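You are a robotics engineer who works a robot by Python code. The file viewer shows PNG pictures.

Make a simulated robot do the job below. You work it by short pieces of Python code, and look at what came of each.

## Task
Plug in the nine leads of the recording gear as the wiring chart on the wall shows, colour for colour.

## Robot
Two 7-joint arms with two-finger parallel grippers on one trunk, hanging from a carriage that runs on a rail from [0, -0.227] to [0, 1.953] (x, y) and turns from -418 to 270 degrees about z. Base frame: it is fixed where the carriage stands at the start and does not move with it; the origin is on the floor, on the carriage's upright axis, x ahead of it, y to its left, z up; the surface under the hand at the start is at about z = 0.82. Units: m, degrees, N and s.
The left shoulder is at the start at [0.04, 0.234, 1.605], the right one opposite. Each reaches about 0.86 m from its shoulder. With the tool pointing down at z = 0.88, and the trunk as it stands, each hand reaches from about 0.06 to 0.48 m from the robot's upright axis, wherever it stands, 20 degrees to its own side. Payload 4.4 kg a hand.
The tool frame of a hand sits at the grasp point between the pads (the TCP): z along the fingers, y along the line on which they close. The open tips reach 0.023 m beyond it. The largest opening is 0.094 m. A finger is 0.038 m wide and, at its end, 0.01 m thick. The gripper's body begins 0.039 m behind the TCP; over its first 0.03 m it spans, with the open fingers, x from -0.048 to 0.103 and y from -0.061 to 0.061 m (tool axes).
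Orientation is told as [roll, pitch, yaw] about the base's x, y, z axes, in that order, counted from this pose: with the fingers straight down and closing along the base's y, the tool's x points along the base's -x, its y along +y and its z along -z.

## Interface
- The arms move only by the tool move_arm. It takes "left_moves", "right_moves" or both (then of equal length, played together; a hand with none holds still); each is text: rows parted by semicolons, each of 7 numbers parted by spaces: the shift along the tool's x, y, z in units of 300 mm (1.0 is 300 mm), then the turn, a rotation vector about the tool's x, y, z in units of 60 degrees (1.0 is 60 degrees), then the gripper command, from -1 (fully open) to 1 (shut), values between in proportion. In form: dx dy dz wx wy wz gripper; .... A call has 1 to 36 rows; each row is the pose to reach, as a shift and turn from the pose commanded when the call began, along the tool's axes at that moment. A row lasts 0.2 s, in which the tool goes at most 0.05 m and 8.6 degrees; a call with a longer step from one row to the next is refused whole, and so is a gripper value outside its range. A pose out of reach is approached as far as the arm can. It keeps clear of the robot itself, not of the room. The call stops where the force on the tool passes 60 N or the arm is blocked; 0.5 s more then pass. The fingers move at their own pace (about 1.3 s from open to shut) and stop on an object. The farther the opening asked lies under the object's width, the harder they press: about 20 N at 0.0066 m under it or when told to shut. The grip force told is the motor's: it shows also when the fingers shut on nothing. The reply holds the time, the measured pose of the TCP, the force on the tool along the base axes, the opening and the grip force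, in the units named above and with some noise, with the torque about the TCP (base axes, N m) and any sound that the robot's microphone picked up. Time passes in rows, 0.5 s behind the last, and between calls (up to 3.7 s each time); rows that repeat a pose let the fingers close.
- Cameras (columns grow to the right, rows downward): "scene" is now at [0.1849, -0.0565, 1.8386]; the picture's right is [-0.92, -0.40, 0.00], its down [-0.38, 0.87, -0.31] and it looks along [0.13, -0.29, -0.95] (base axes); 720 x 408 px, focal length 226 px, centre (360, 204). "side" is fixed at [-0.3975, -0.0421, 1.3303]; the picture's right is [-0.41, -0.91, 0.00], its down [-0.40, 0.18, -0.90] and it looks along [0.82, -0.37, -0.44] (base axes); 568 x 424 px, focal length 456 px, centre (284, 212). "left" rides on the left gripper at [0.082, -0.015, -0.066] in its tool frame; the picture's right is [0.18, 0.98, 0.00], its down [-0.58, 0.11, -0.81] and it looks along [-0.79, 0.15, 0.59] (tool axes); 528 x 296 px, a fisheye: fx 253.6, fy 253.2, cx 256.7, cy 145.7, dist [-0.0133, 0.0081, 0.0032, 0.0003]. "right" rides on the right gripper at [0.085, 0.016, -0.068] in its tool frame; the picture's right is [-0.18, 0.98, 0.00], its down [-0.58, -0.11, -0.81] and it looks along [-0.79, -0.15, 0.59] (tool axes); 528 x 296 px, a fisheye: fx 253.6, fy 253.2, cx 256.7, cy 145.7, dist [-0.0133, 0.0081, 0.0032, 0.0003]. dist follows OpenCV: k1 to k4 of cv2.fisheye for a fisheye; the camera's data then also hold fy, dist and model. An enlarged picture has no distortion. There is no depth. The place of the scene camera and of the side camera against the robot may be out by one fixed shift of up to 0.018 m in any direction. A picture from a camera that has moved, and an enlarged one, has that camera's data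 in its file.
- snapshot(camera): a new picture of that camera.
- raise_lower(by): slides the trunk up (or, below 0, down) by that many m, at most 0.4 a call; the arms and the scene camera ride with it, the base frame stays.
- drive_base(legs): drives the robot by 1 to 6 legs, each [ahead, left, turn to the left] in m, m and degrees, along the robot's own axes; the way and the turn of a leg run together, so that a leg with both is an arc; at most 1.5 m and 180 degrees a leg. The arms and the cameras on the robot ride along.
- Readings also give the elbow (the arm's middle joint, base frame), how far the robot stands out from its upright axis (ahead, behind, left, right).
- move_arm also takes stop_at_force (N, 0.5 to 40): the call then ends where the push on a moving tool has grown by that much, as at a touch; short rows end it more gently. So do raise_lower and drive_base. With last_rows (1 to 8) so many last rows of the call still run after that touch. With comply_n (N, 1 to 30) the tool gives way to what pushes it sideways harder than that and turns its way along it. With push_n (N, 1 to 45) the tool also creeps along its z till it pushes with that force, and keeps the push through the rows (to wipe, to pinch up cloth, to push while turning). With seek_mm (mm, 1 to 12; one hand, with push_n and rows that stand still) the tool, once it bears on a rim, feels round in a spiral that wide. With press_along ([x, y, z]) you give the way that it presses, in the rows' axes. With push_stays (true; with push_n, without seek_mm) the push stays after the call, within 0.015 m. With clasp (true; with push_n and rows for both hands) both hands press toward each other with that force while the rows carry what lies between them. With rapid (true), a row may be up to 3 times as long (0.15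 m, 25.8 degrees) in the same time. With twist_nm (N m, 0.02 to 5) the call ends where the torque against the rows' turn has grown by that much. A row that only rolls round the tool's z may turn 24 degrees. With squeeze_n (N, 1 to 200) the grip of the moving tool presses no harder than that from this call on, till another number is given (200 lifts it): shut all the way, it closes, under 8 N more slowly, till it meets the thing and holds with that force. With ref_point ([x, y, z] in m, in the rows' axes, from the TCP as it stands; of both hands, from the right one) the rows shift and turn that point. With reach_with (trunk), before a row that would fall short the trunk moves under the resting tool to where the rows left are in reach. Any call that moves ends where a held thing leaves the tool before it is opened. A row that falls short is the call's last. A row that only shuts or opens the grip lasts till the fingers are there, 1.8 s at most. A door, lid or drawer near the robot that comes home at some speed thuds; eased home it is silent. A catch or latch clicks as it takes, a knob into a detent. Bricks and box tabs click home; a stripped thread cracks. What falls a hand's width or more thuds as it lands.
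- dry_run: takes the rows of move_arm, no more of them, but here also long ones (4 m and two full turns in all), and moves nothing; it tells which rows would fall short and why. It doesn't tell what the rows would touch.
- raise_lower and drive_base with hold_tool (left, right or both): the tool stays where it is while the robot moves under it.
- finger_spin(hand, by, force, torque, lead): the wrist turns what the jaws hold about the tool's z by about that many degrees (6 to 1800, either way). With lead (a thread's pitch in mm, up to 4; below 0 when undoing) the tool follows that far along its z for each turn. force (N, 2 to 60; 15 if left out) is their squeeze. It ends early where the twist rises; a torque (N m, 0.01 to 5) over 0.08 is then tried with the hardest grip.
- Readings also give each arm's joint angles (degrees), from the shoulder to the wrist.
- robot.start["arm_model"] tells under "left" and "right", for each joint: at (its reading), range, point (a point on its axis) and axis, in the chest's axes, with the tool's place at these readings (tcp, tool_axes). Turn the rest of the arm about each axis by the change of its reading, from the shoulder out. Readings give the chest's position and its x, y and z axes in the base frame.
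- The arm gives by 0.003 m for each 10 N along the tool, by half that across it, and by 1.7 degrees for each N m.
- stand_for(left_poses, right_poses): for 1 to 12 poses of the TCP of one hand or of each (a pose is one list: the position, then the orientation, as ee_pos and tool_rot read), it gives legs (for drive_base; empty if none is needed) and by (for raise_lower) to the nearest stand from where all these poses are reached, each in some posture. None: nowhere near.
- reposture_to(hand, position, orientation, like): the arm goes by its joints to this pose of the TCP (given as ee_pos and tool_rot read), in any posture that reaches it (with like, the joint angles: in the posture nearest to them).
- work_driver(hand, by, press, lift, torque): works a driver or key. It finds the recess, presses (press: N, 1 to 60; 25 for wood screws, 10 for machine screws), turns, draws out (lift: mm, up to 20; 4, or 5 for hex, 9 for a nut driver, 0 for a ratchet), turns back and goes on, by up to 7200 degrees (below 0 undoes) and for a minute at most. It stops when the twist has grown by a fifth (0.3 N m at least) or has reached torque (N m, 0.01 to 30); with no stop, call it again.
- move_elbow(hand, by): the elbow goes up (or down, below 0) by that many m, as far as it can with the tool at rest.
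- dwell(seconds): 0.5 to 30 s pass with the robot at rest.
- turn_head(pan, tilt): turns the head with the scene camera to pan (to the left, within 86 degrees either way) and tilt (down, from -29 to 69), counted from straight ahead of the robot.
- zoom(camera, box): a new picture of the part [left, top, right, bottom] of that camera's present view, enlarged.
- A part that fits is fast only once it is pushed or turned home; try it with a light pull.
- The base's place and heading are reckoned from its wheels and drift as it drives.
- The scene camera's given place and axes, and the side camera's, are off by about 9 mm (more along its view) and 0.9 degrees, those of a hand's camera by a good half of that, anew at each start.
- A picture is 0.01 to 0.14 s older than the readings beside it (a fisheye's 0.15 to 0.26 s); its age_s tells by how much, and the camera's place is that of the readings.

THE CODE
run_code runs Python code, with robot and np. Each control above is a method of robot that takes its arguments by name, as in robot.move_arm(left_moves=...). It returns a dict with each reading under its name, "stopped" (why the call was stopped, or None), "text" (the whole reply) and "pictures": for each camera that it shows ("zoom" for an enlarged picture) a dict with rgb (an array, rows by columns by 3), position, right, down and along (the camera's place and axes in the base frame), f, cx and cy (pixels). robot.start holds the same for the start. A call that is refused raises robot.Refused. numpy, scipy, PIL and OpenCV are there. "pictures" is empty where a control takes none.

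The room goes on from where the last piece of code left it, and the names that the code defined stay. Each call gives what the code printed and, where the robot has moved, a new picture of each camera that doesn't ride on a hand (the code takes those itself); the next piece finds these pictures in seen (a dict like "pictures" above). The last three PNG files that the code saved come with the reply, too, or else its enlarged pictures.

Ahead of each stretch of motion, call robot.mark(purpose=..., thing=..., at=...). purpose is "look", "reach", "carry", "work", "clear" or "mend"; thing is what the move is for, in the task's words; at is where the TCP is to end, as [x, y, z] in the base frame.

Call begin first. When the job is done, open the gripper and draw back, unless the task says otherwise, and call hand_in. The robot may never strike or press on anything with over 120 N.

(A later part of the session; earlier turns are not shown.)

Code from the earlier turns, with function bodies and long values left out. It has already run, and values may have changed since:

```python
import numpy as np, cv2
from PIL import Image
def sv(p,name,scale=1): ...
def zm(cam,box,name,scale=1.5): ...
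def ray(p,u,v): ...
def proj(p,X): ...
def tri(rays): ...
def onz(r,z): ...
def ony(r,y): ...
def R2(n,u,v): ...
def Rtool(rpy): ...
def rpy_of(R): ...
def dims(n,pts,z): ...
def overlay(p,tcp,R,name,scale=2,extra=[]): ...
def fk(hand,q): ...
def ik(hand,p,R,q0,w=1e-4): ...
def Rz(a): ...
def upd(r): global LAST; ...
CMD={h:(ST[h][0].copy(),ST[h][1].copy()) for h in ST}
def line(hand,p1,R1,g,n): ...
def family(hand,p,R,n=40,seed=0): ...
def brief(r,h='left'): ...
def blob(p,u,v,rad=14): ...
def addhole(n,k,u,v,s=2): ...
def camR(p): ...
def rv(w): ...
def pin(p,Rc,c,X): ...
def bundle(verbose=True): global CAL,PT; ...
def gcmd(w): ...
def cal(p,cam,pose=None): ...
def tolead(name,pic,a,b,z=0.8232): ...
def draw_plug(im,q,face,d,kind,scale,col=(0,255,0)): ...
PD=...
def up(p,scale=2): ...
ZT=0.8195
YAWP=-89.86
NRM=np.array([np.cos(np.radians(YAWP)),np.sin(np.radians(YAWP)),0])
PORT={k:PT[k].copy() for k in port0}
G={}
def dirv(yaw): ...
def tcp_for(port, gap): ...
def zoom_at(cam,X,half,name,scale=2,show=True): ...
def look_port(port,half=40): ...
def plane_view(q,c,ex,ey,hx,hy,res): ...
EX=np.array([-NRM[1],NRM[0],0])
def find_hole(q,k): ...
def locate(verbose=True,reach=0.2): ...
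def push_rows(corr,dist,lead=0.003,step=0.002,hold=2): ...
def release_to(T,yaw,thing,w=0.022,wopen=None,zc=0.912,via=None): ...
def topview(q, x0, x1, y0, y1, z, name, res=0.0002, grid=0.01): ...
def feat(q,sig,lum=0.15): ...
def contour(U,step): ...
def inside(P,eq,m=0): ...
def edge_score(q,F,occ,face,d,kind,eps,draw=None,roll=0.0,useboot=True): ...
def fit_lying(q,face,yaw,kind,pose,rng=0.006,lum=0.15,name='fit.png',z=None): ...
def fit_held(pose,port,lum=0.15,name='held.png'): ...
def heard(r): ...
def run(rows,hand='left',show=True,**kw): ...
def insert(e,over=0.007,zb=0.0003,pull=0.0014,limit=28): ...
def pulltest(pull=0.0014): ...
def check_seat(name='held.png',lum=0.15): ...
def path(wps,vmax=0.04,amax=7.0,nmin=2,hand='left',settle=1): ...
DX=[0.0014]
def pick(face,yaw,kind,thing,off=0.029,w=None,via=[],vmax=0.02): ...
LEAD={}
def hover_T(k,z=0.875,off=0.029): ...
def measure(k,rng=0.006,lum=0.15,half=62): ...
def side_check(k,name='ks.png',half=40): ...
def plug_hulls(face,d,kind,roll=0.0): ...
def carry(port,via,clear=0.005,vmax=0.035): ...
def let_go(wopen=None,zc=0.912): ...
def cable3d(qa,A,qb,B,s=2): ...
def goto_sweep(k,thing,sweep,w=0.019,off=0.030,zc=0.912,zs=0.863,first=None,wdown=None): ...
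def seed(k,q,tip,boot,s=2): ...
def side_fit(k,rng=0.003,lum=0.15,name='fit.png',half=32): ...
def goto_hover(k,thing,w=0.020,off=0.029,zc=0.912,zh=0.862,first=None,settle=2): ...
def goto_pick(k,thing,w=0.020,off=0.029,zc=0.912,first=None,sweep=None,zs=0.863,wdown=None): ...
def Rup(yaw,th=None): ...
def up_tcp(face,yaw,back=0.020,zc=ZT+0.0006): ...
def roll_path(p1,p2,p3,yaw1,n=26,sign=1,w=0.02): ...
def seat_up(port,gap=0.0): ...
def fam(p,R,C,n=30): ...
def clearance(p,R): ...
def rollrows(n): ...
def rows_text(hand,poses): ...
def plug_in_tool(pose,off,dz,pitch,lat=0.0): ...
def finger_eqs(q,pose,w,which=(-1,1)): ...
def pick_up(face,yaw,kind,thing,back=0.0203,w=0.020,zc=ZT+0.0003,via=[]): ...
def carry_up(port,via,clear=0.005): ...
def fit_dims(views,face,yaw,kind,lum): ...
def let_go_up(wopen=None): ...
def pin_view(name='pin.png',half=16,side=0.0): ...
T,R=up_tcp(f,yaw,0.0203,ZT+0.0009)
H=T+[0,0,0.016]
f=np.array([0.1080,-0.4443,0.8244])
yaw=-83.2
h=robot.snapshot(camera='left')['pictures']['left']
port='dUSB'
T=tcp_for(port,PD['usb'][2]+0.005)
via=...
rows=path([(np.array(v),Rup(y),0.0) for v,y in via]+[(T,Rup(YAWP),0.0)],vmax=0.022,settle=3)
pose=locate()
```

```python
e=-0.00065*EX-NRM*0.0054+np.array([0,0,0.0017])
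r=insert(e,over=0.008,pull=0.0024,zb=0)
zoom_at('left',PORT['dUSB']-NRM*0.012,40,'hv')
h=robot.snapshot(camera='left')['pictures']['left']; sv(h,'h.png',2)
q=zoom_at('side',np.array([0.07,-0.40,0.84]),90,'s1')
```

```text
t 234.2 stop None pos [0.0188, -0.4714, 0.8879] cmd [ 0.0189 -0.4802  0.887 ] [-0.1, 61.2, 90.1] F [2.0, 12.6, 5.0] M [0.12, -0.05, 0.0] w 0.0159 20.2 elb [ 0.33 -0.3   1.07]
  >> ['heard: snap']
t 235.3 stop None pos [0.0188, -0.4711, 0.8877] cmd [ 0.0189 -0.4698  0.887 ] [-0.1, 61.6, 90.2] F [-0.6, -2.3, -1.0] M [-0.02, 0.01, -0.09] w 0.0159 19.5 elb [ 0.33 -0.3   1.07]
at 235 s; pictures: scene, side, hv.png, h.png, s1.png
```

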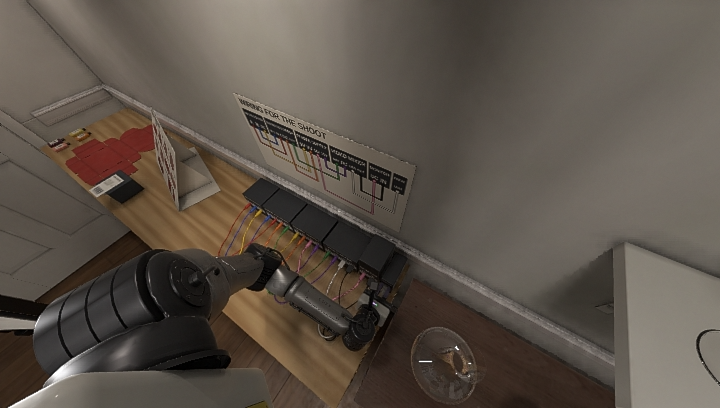

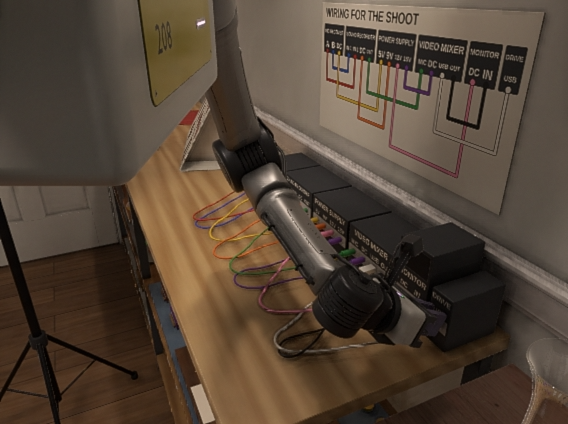

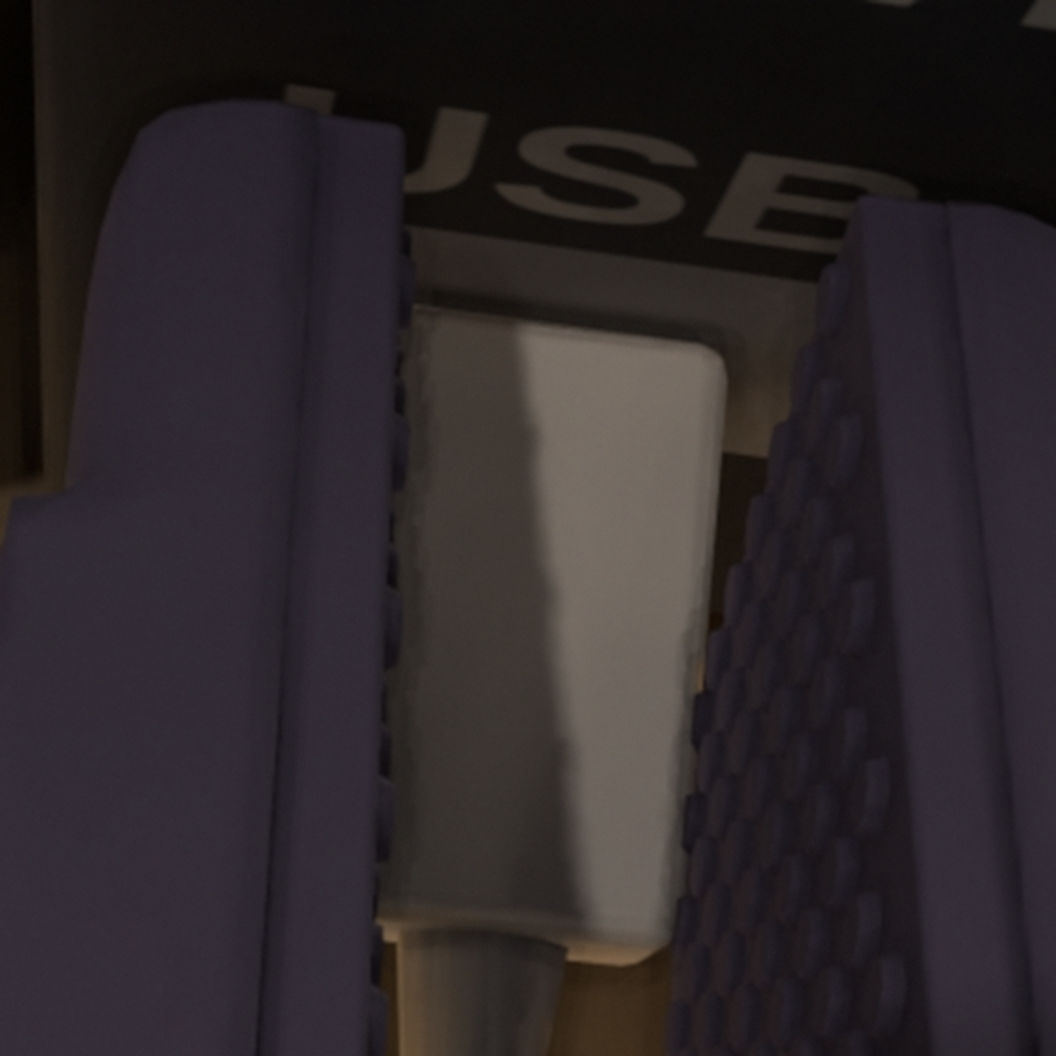

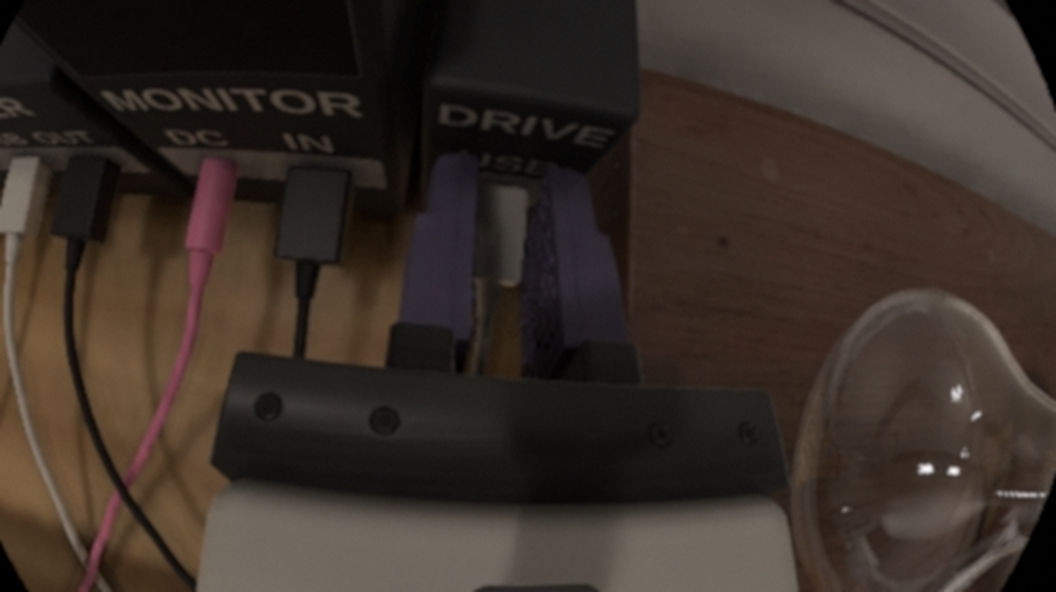

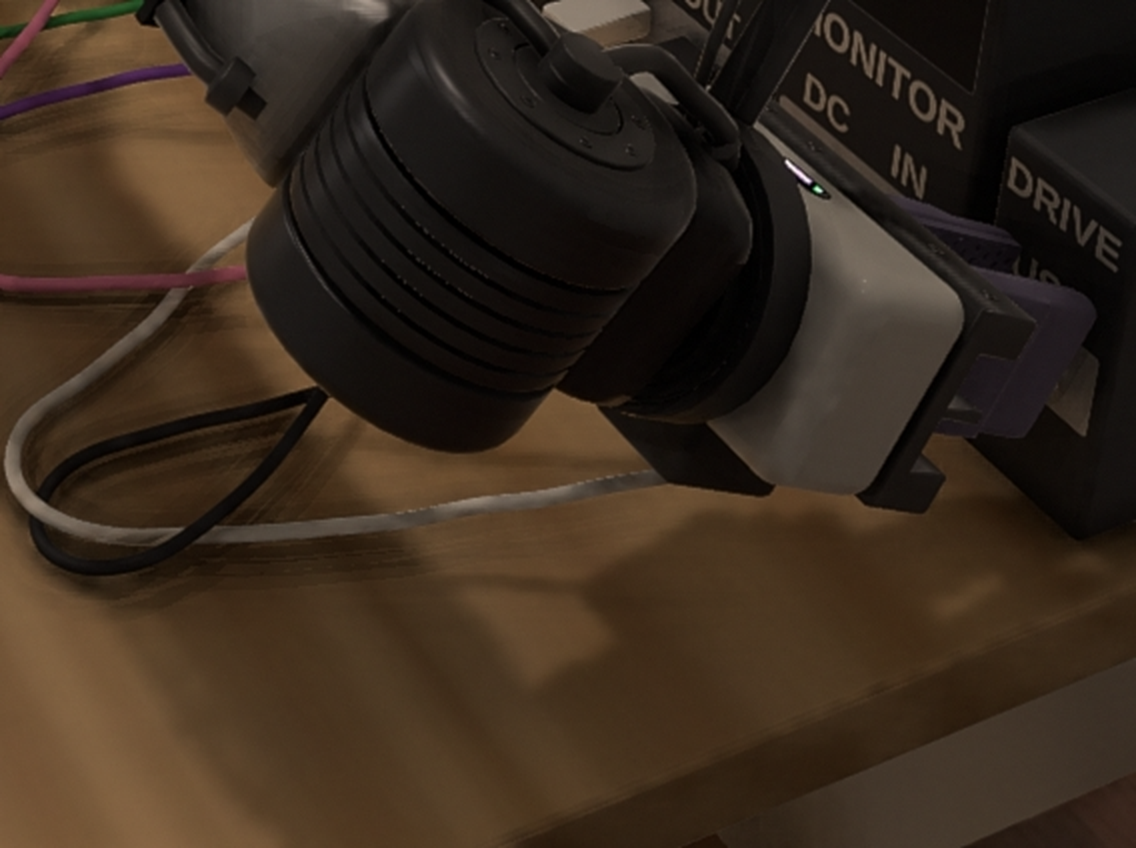

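```python
q0=np.array(r['left_joint angles']); cp=np.array(r['chest position']); ca=np.array(r['chest axes']).T
for T,yw,th in[((0.16,-0.30,1.03),-90,62),((0.20,-0.27,1.0),-95,55),((0.24,-0.25,0.99),-100,45),((0.10,-0.36,1.05),-90,62)]:
    T=np.array(T);R=Rup(yw,th); qq,e_=ik('left',ca.T@(T-cp),ca.T@R,q0); pts=fk('left',qq)[2]@ca.T+cp
    print(T,np.round(qq),round(e_,4),'elbow',pts[3].round(2),'wrist',pts[5].round(2))
    P=CMD['left'][0]
    rows=path([(P+[0,0.012,0.022],CMD['left'][1],0.024),(P+[0.015,0.06,0.075],CMD['left'][1],0.06),(T,R,0.094)],vmax=0.04)
    print(len(rows),robot.dry_run(left_moves=rows_text('left',rows))['text'][:300])
```

```text
[ 0.16 -0.3   1.03] [ -17.   51.  -74.  140.  -64. -102.  -79.] 0.0 elbow [ 0.47 -0.25  1.16] wrist [ 0.16 -0.16  1.11]
12 every row is in reach
[ 0.2  -0.27  1.  ] [-20.  59. -78. 137. -62. -96. -70.] 0.0 elbow [ 0.5  -0.26  1.2 ] wrist [ 0.21 -0.14  1.09]
13 every row is in reach
[ 0.24 -0.25  0.99] [-21.  67. -82. 138. -57. -88. -64.] 0.0 elbow [ 0.52 -0.28  1.24] wrist [ 0.26 -0.14  1.1 ]
15 every row is in reach
[ 0.1  -0.36  1.05] [  -7.   45.  -67.  141.  -54. -103.  -91.] 0.0 elbow [ 0.42 -0.27  1.12] wrist [ 0.1  -0.22  1.13]
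10 every row is in reach
at 235 s; pictures: scene, side
```

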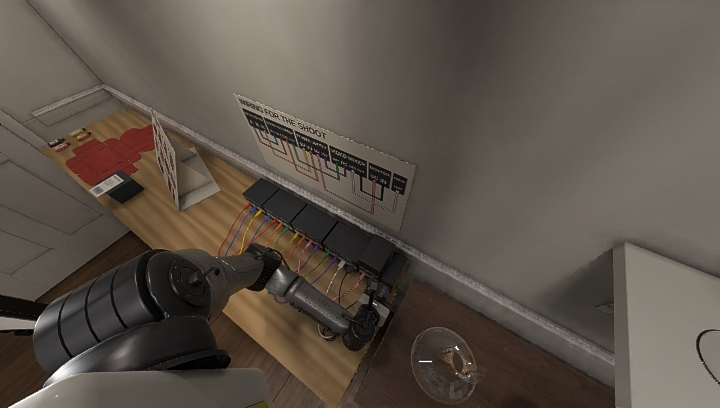

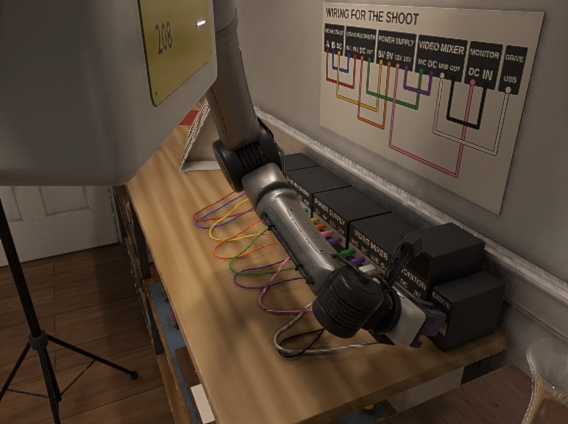

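```python
T=np.array([0.19,-0.275,1.0]); R=Rup(-95,55); P,R0=CMD['left']
via=let_go_up()
robot.mark(purpose='clear',thing='white lead, second plug',at=[float(x) for x in T])
r=run(path(via+[(P+[0.02,0.06,0.07],R0,0.05),(T,R,0.094)],vmax=0.04,settle=2))
q=zoom_at('side',np.array([0.10,-0.48,0.865]),70,'s1')
q=zoom_at('side',np.array([0.31,-0.48,0.865]),52,'s2')
q=zoom_at('side',np.array([0.55,-0.48,0.865]),48,'s3')
```

```text
t 239.2 stop None pos [0.1903, -0.2756, 1.0005] cmd [ 0.19  -0.275  1.   ] [-0.1, 54.9, 84.8] F [0.5, 0.4, -0.1] M [0.01, -0.01, 0.03] w 0.094 0.0 elb [ 0.49 -0.26  1.19]
at 239 s; pictures: scene, side, s1.png, s2.png, s3.png
```

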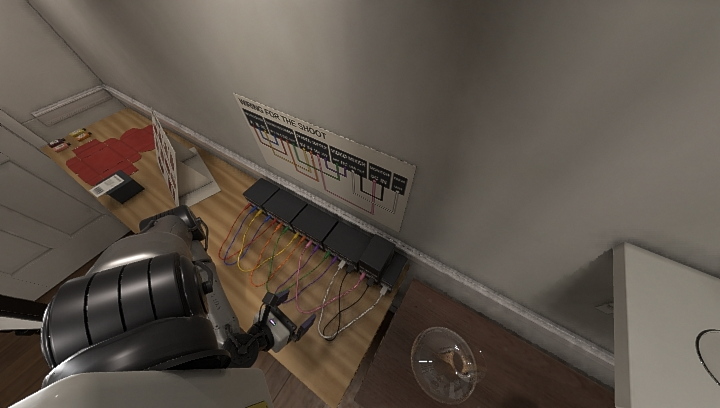

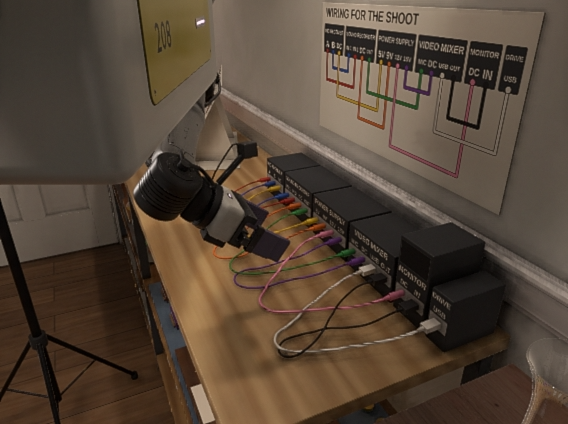

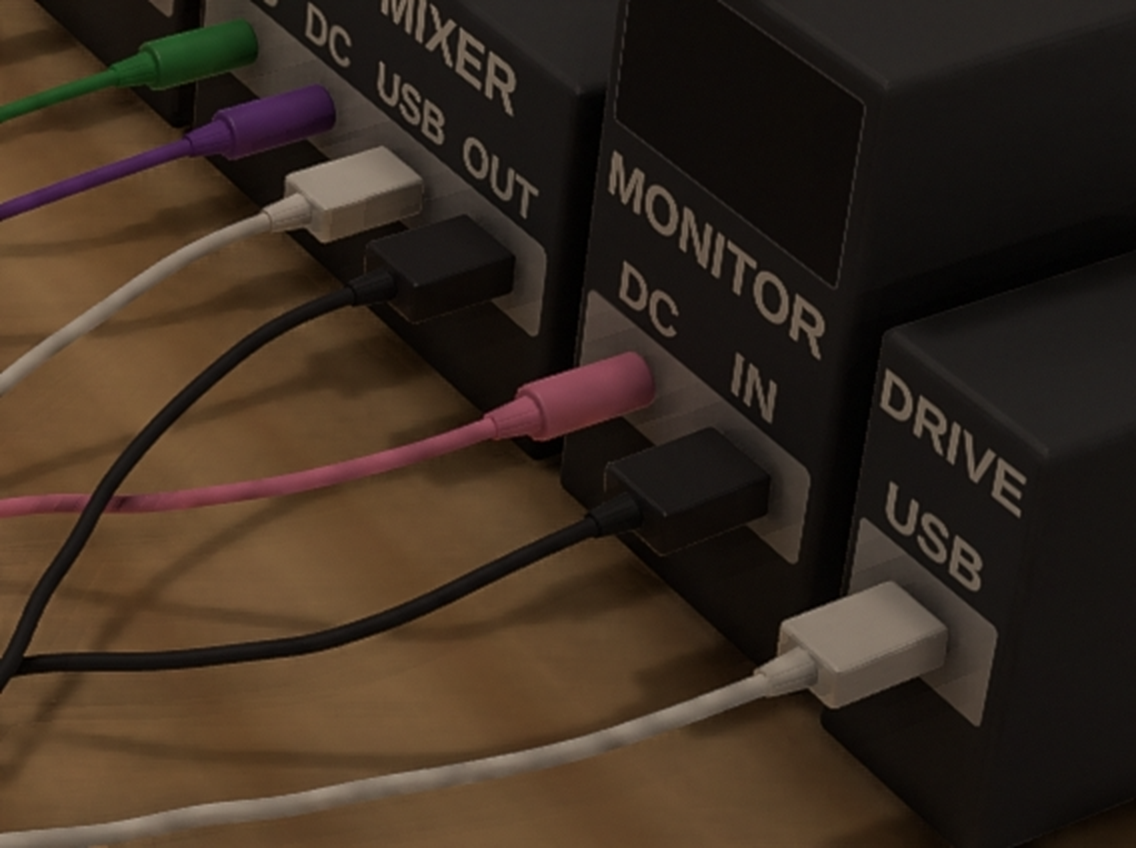

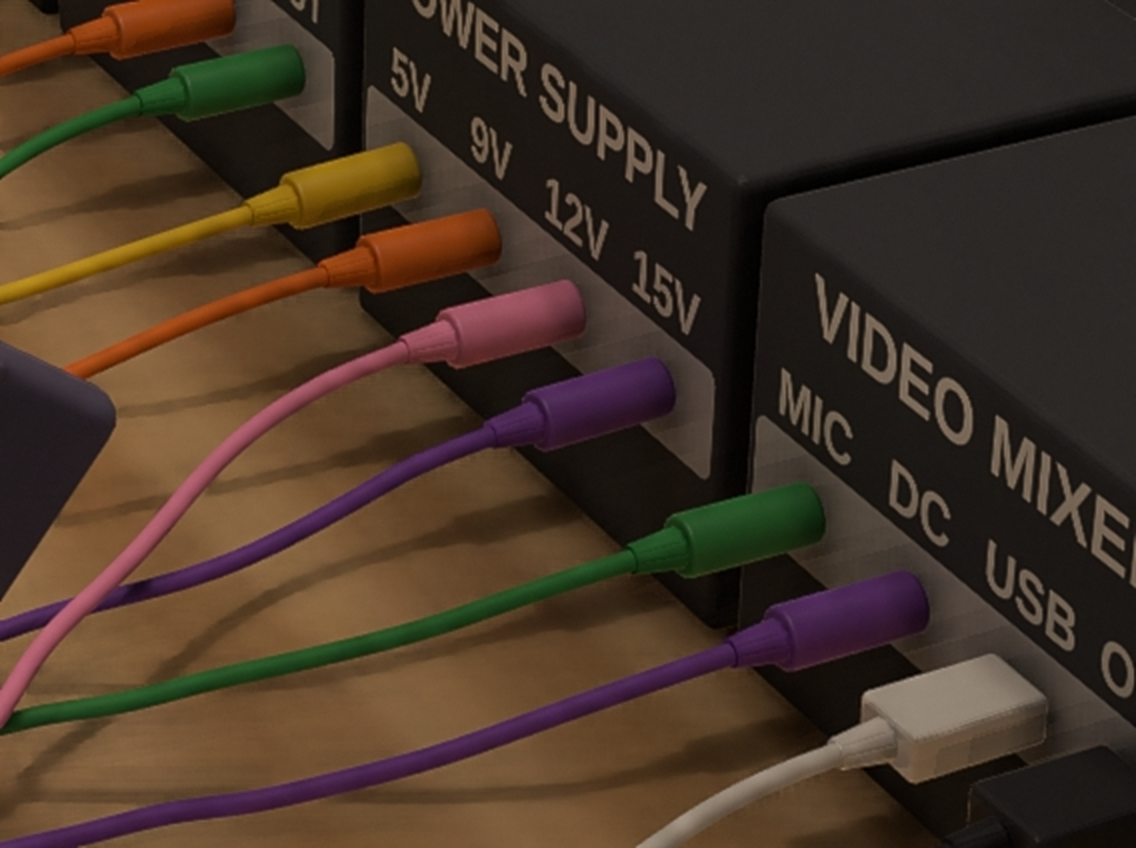

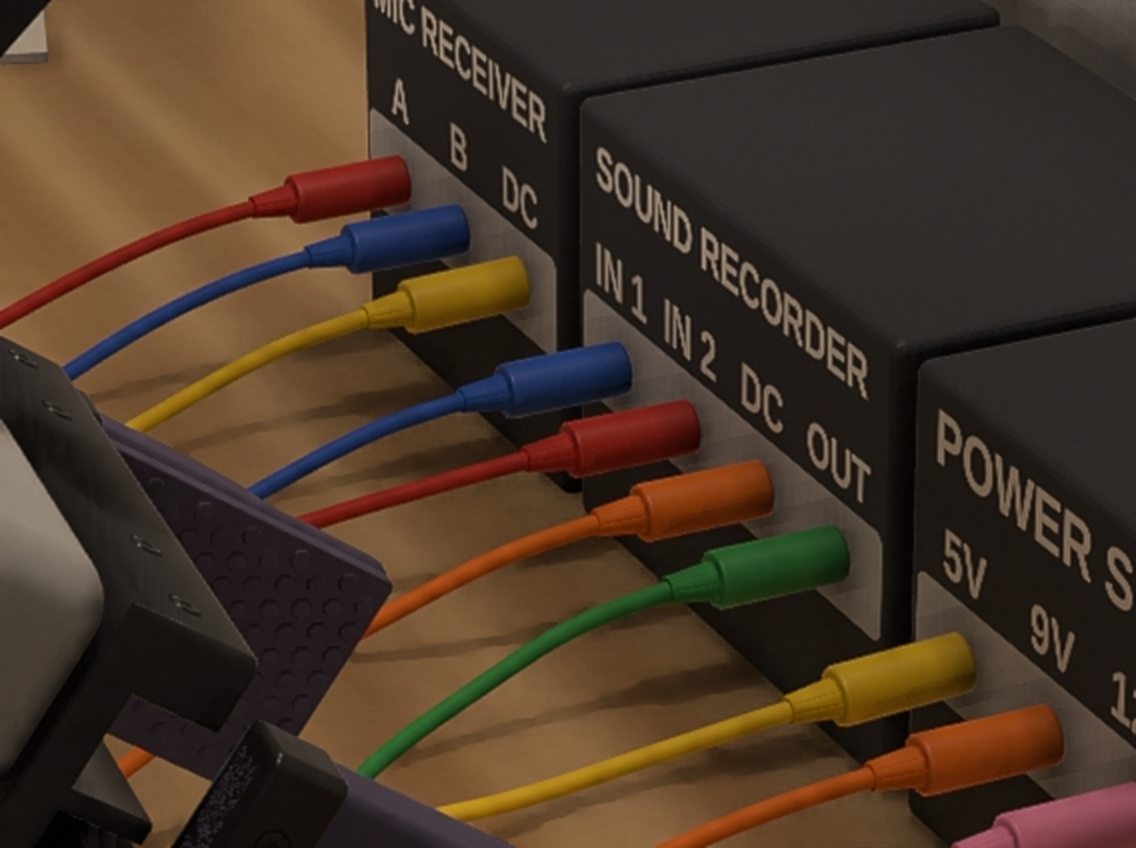

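```python
z=robot.zoom(camera='side',box=[310,0,560,200])['pictures']['zoom']; sv(z,'chart.png',2)
kinds={k:'dc' for k in PORT}; kinds.update(A='jack',B='jack',IN1='jack',IN2='jack',rOUT='jack',MIC='jack',vUSB='usb',dUSB='usb',vOUT='hdmi',oIN='hdmi')
tiles=[]
for k in sorted(PORT,key=lambda k:-PORT[k][0]):
    q=zoom_at('side',PORT[k]-NRM*0.018,18,'t',show=False); im=up(q)
    edge_score(q,feat(q,1),[],PORT[k],NRM,kinds[k],1,draw=im)
    t=cv2.resize(im,(400,300),interpolation=cv2.INTER_AREA); cv2.putText(t,k,(5,25),0,0.8,(255,255,255),2); tiles.append(t)
Image.fromarray(np.vstack([np.hstack(tiles[i:i+3]) for i in(0,3,6)])).save('o1.png')
Image.fromarray(np.vstack([np.hstack(tiles[i:i+3]) for i in(9,12,15)])).save('o2.png')
```

```text
at 239 s; pictures: chart.png, o1.png, o2.png
```

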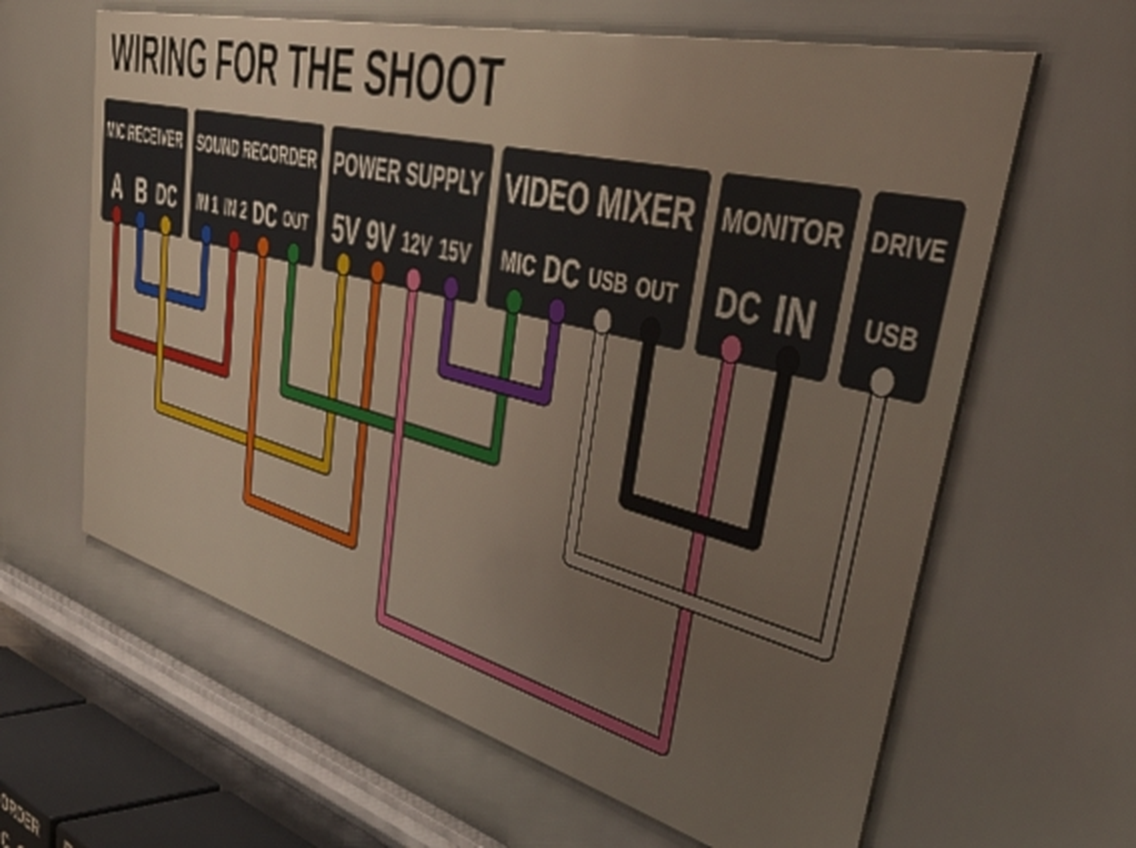

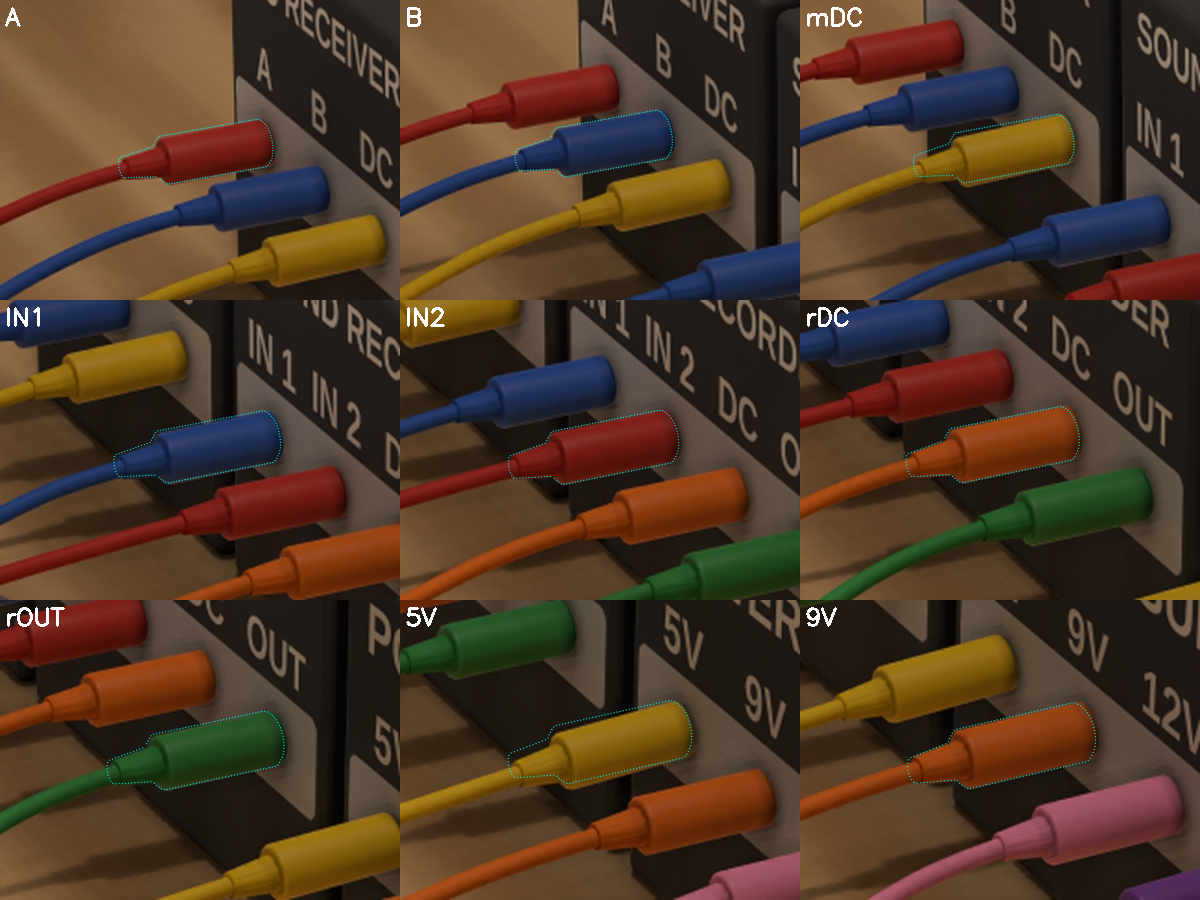

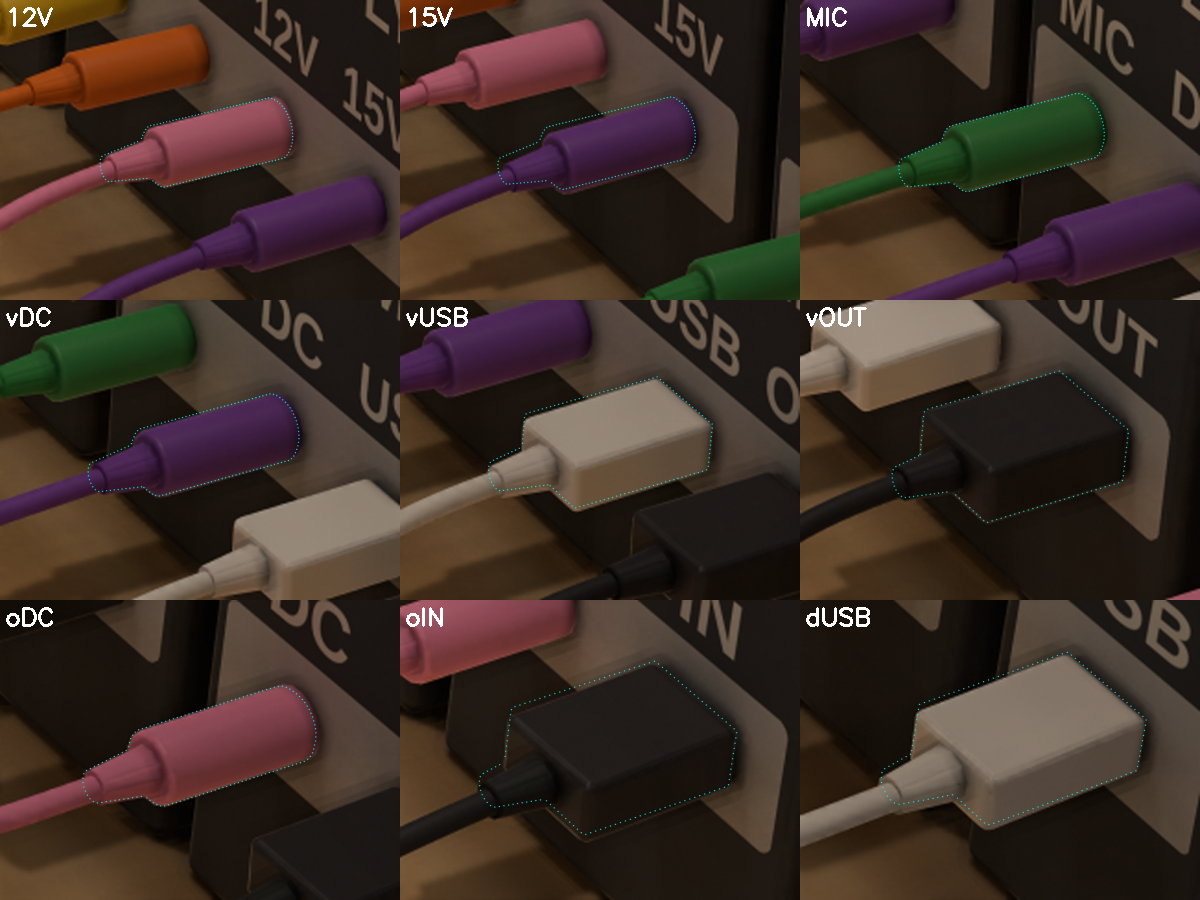

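Request:
hand_in()

```text
Handed in.
```

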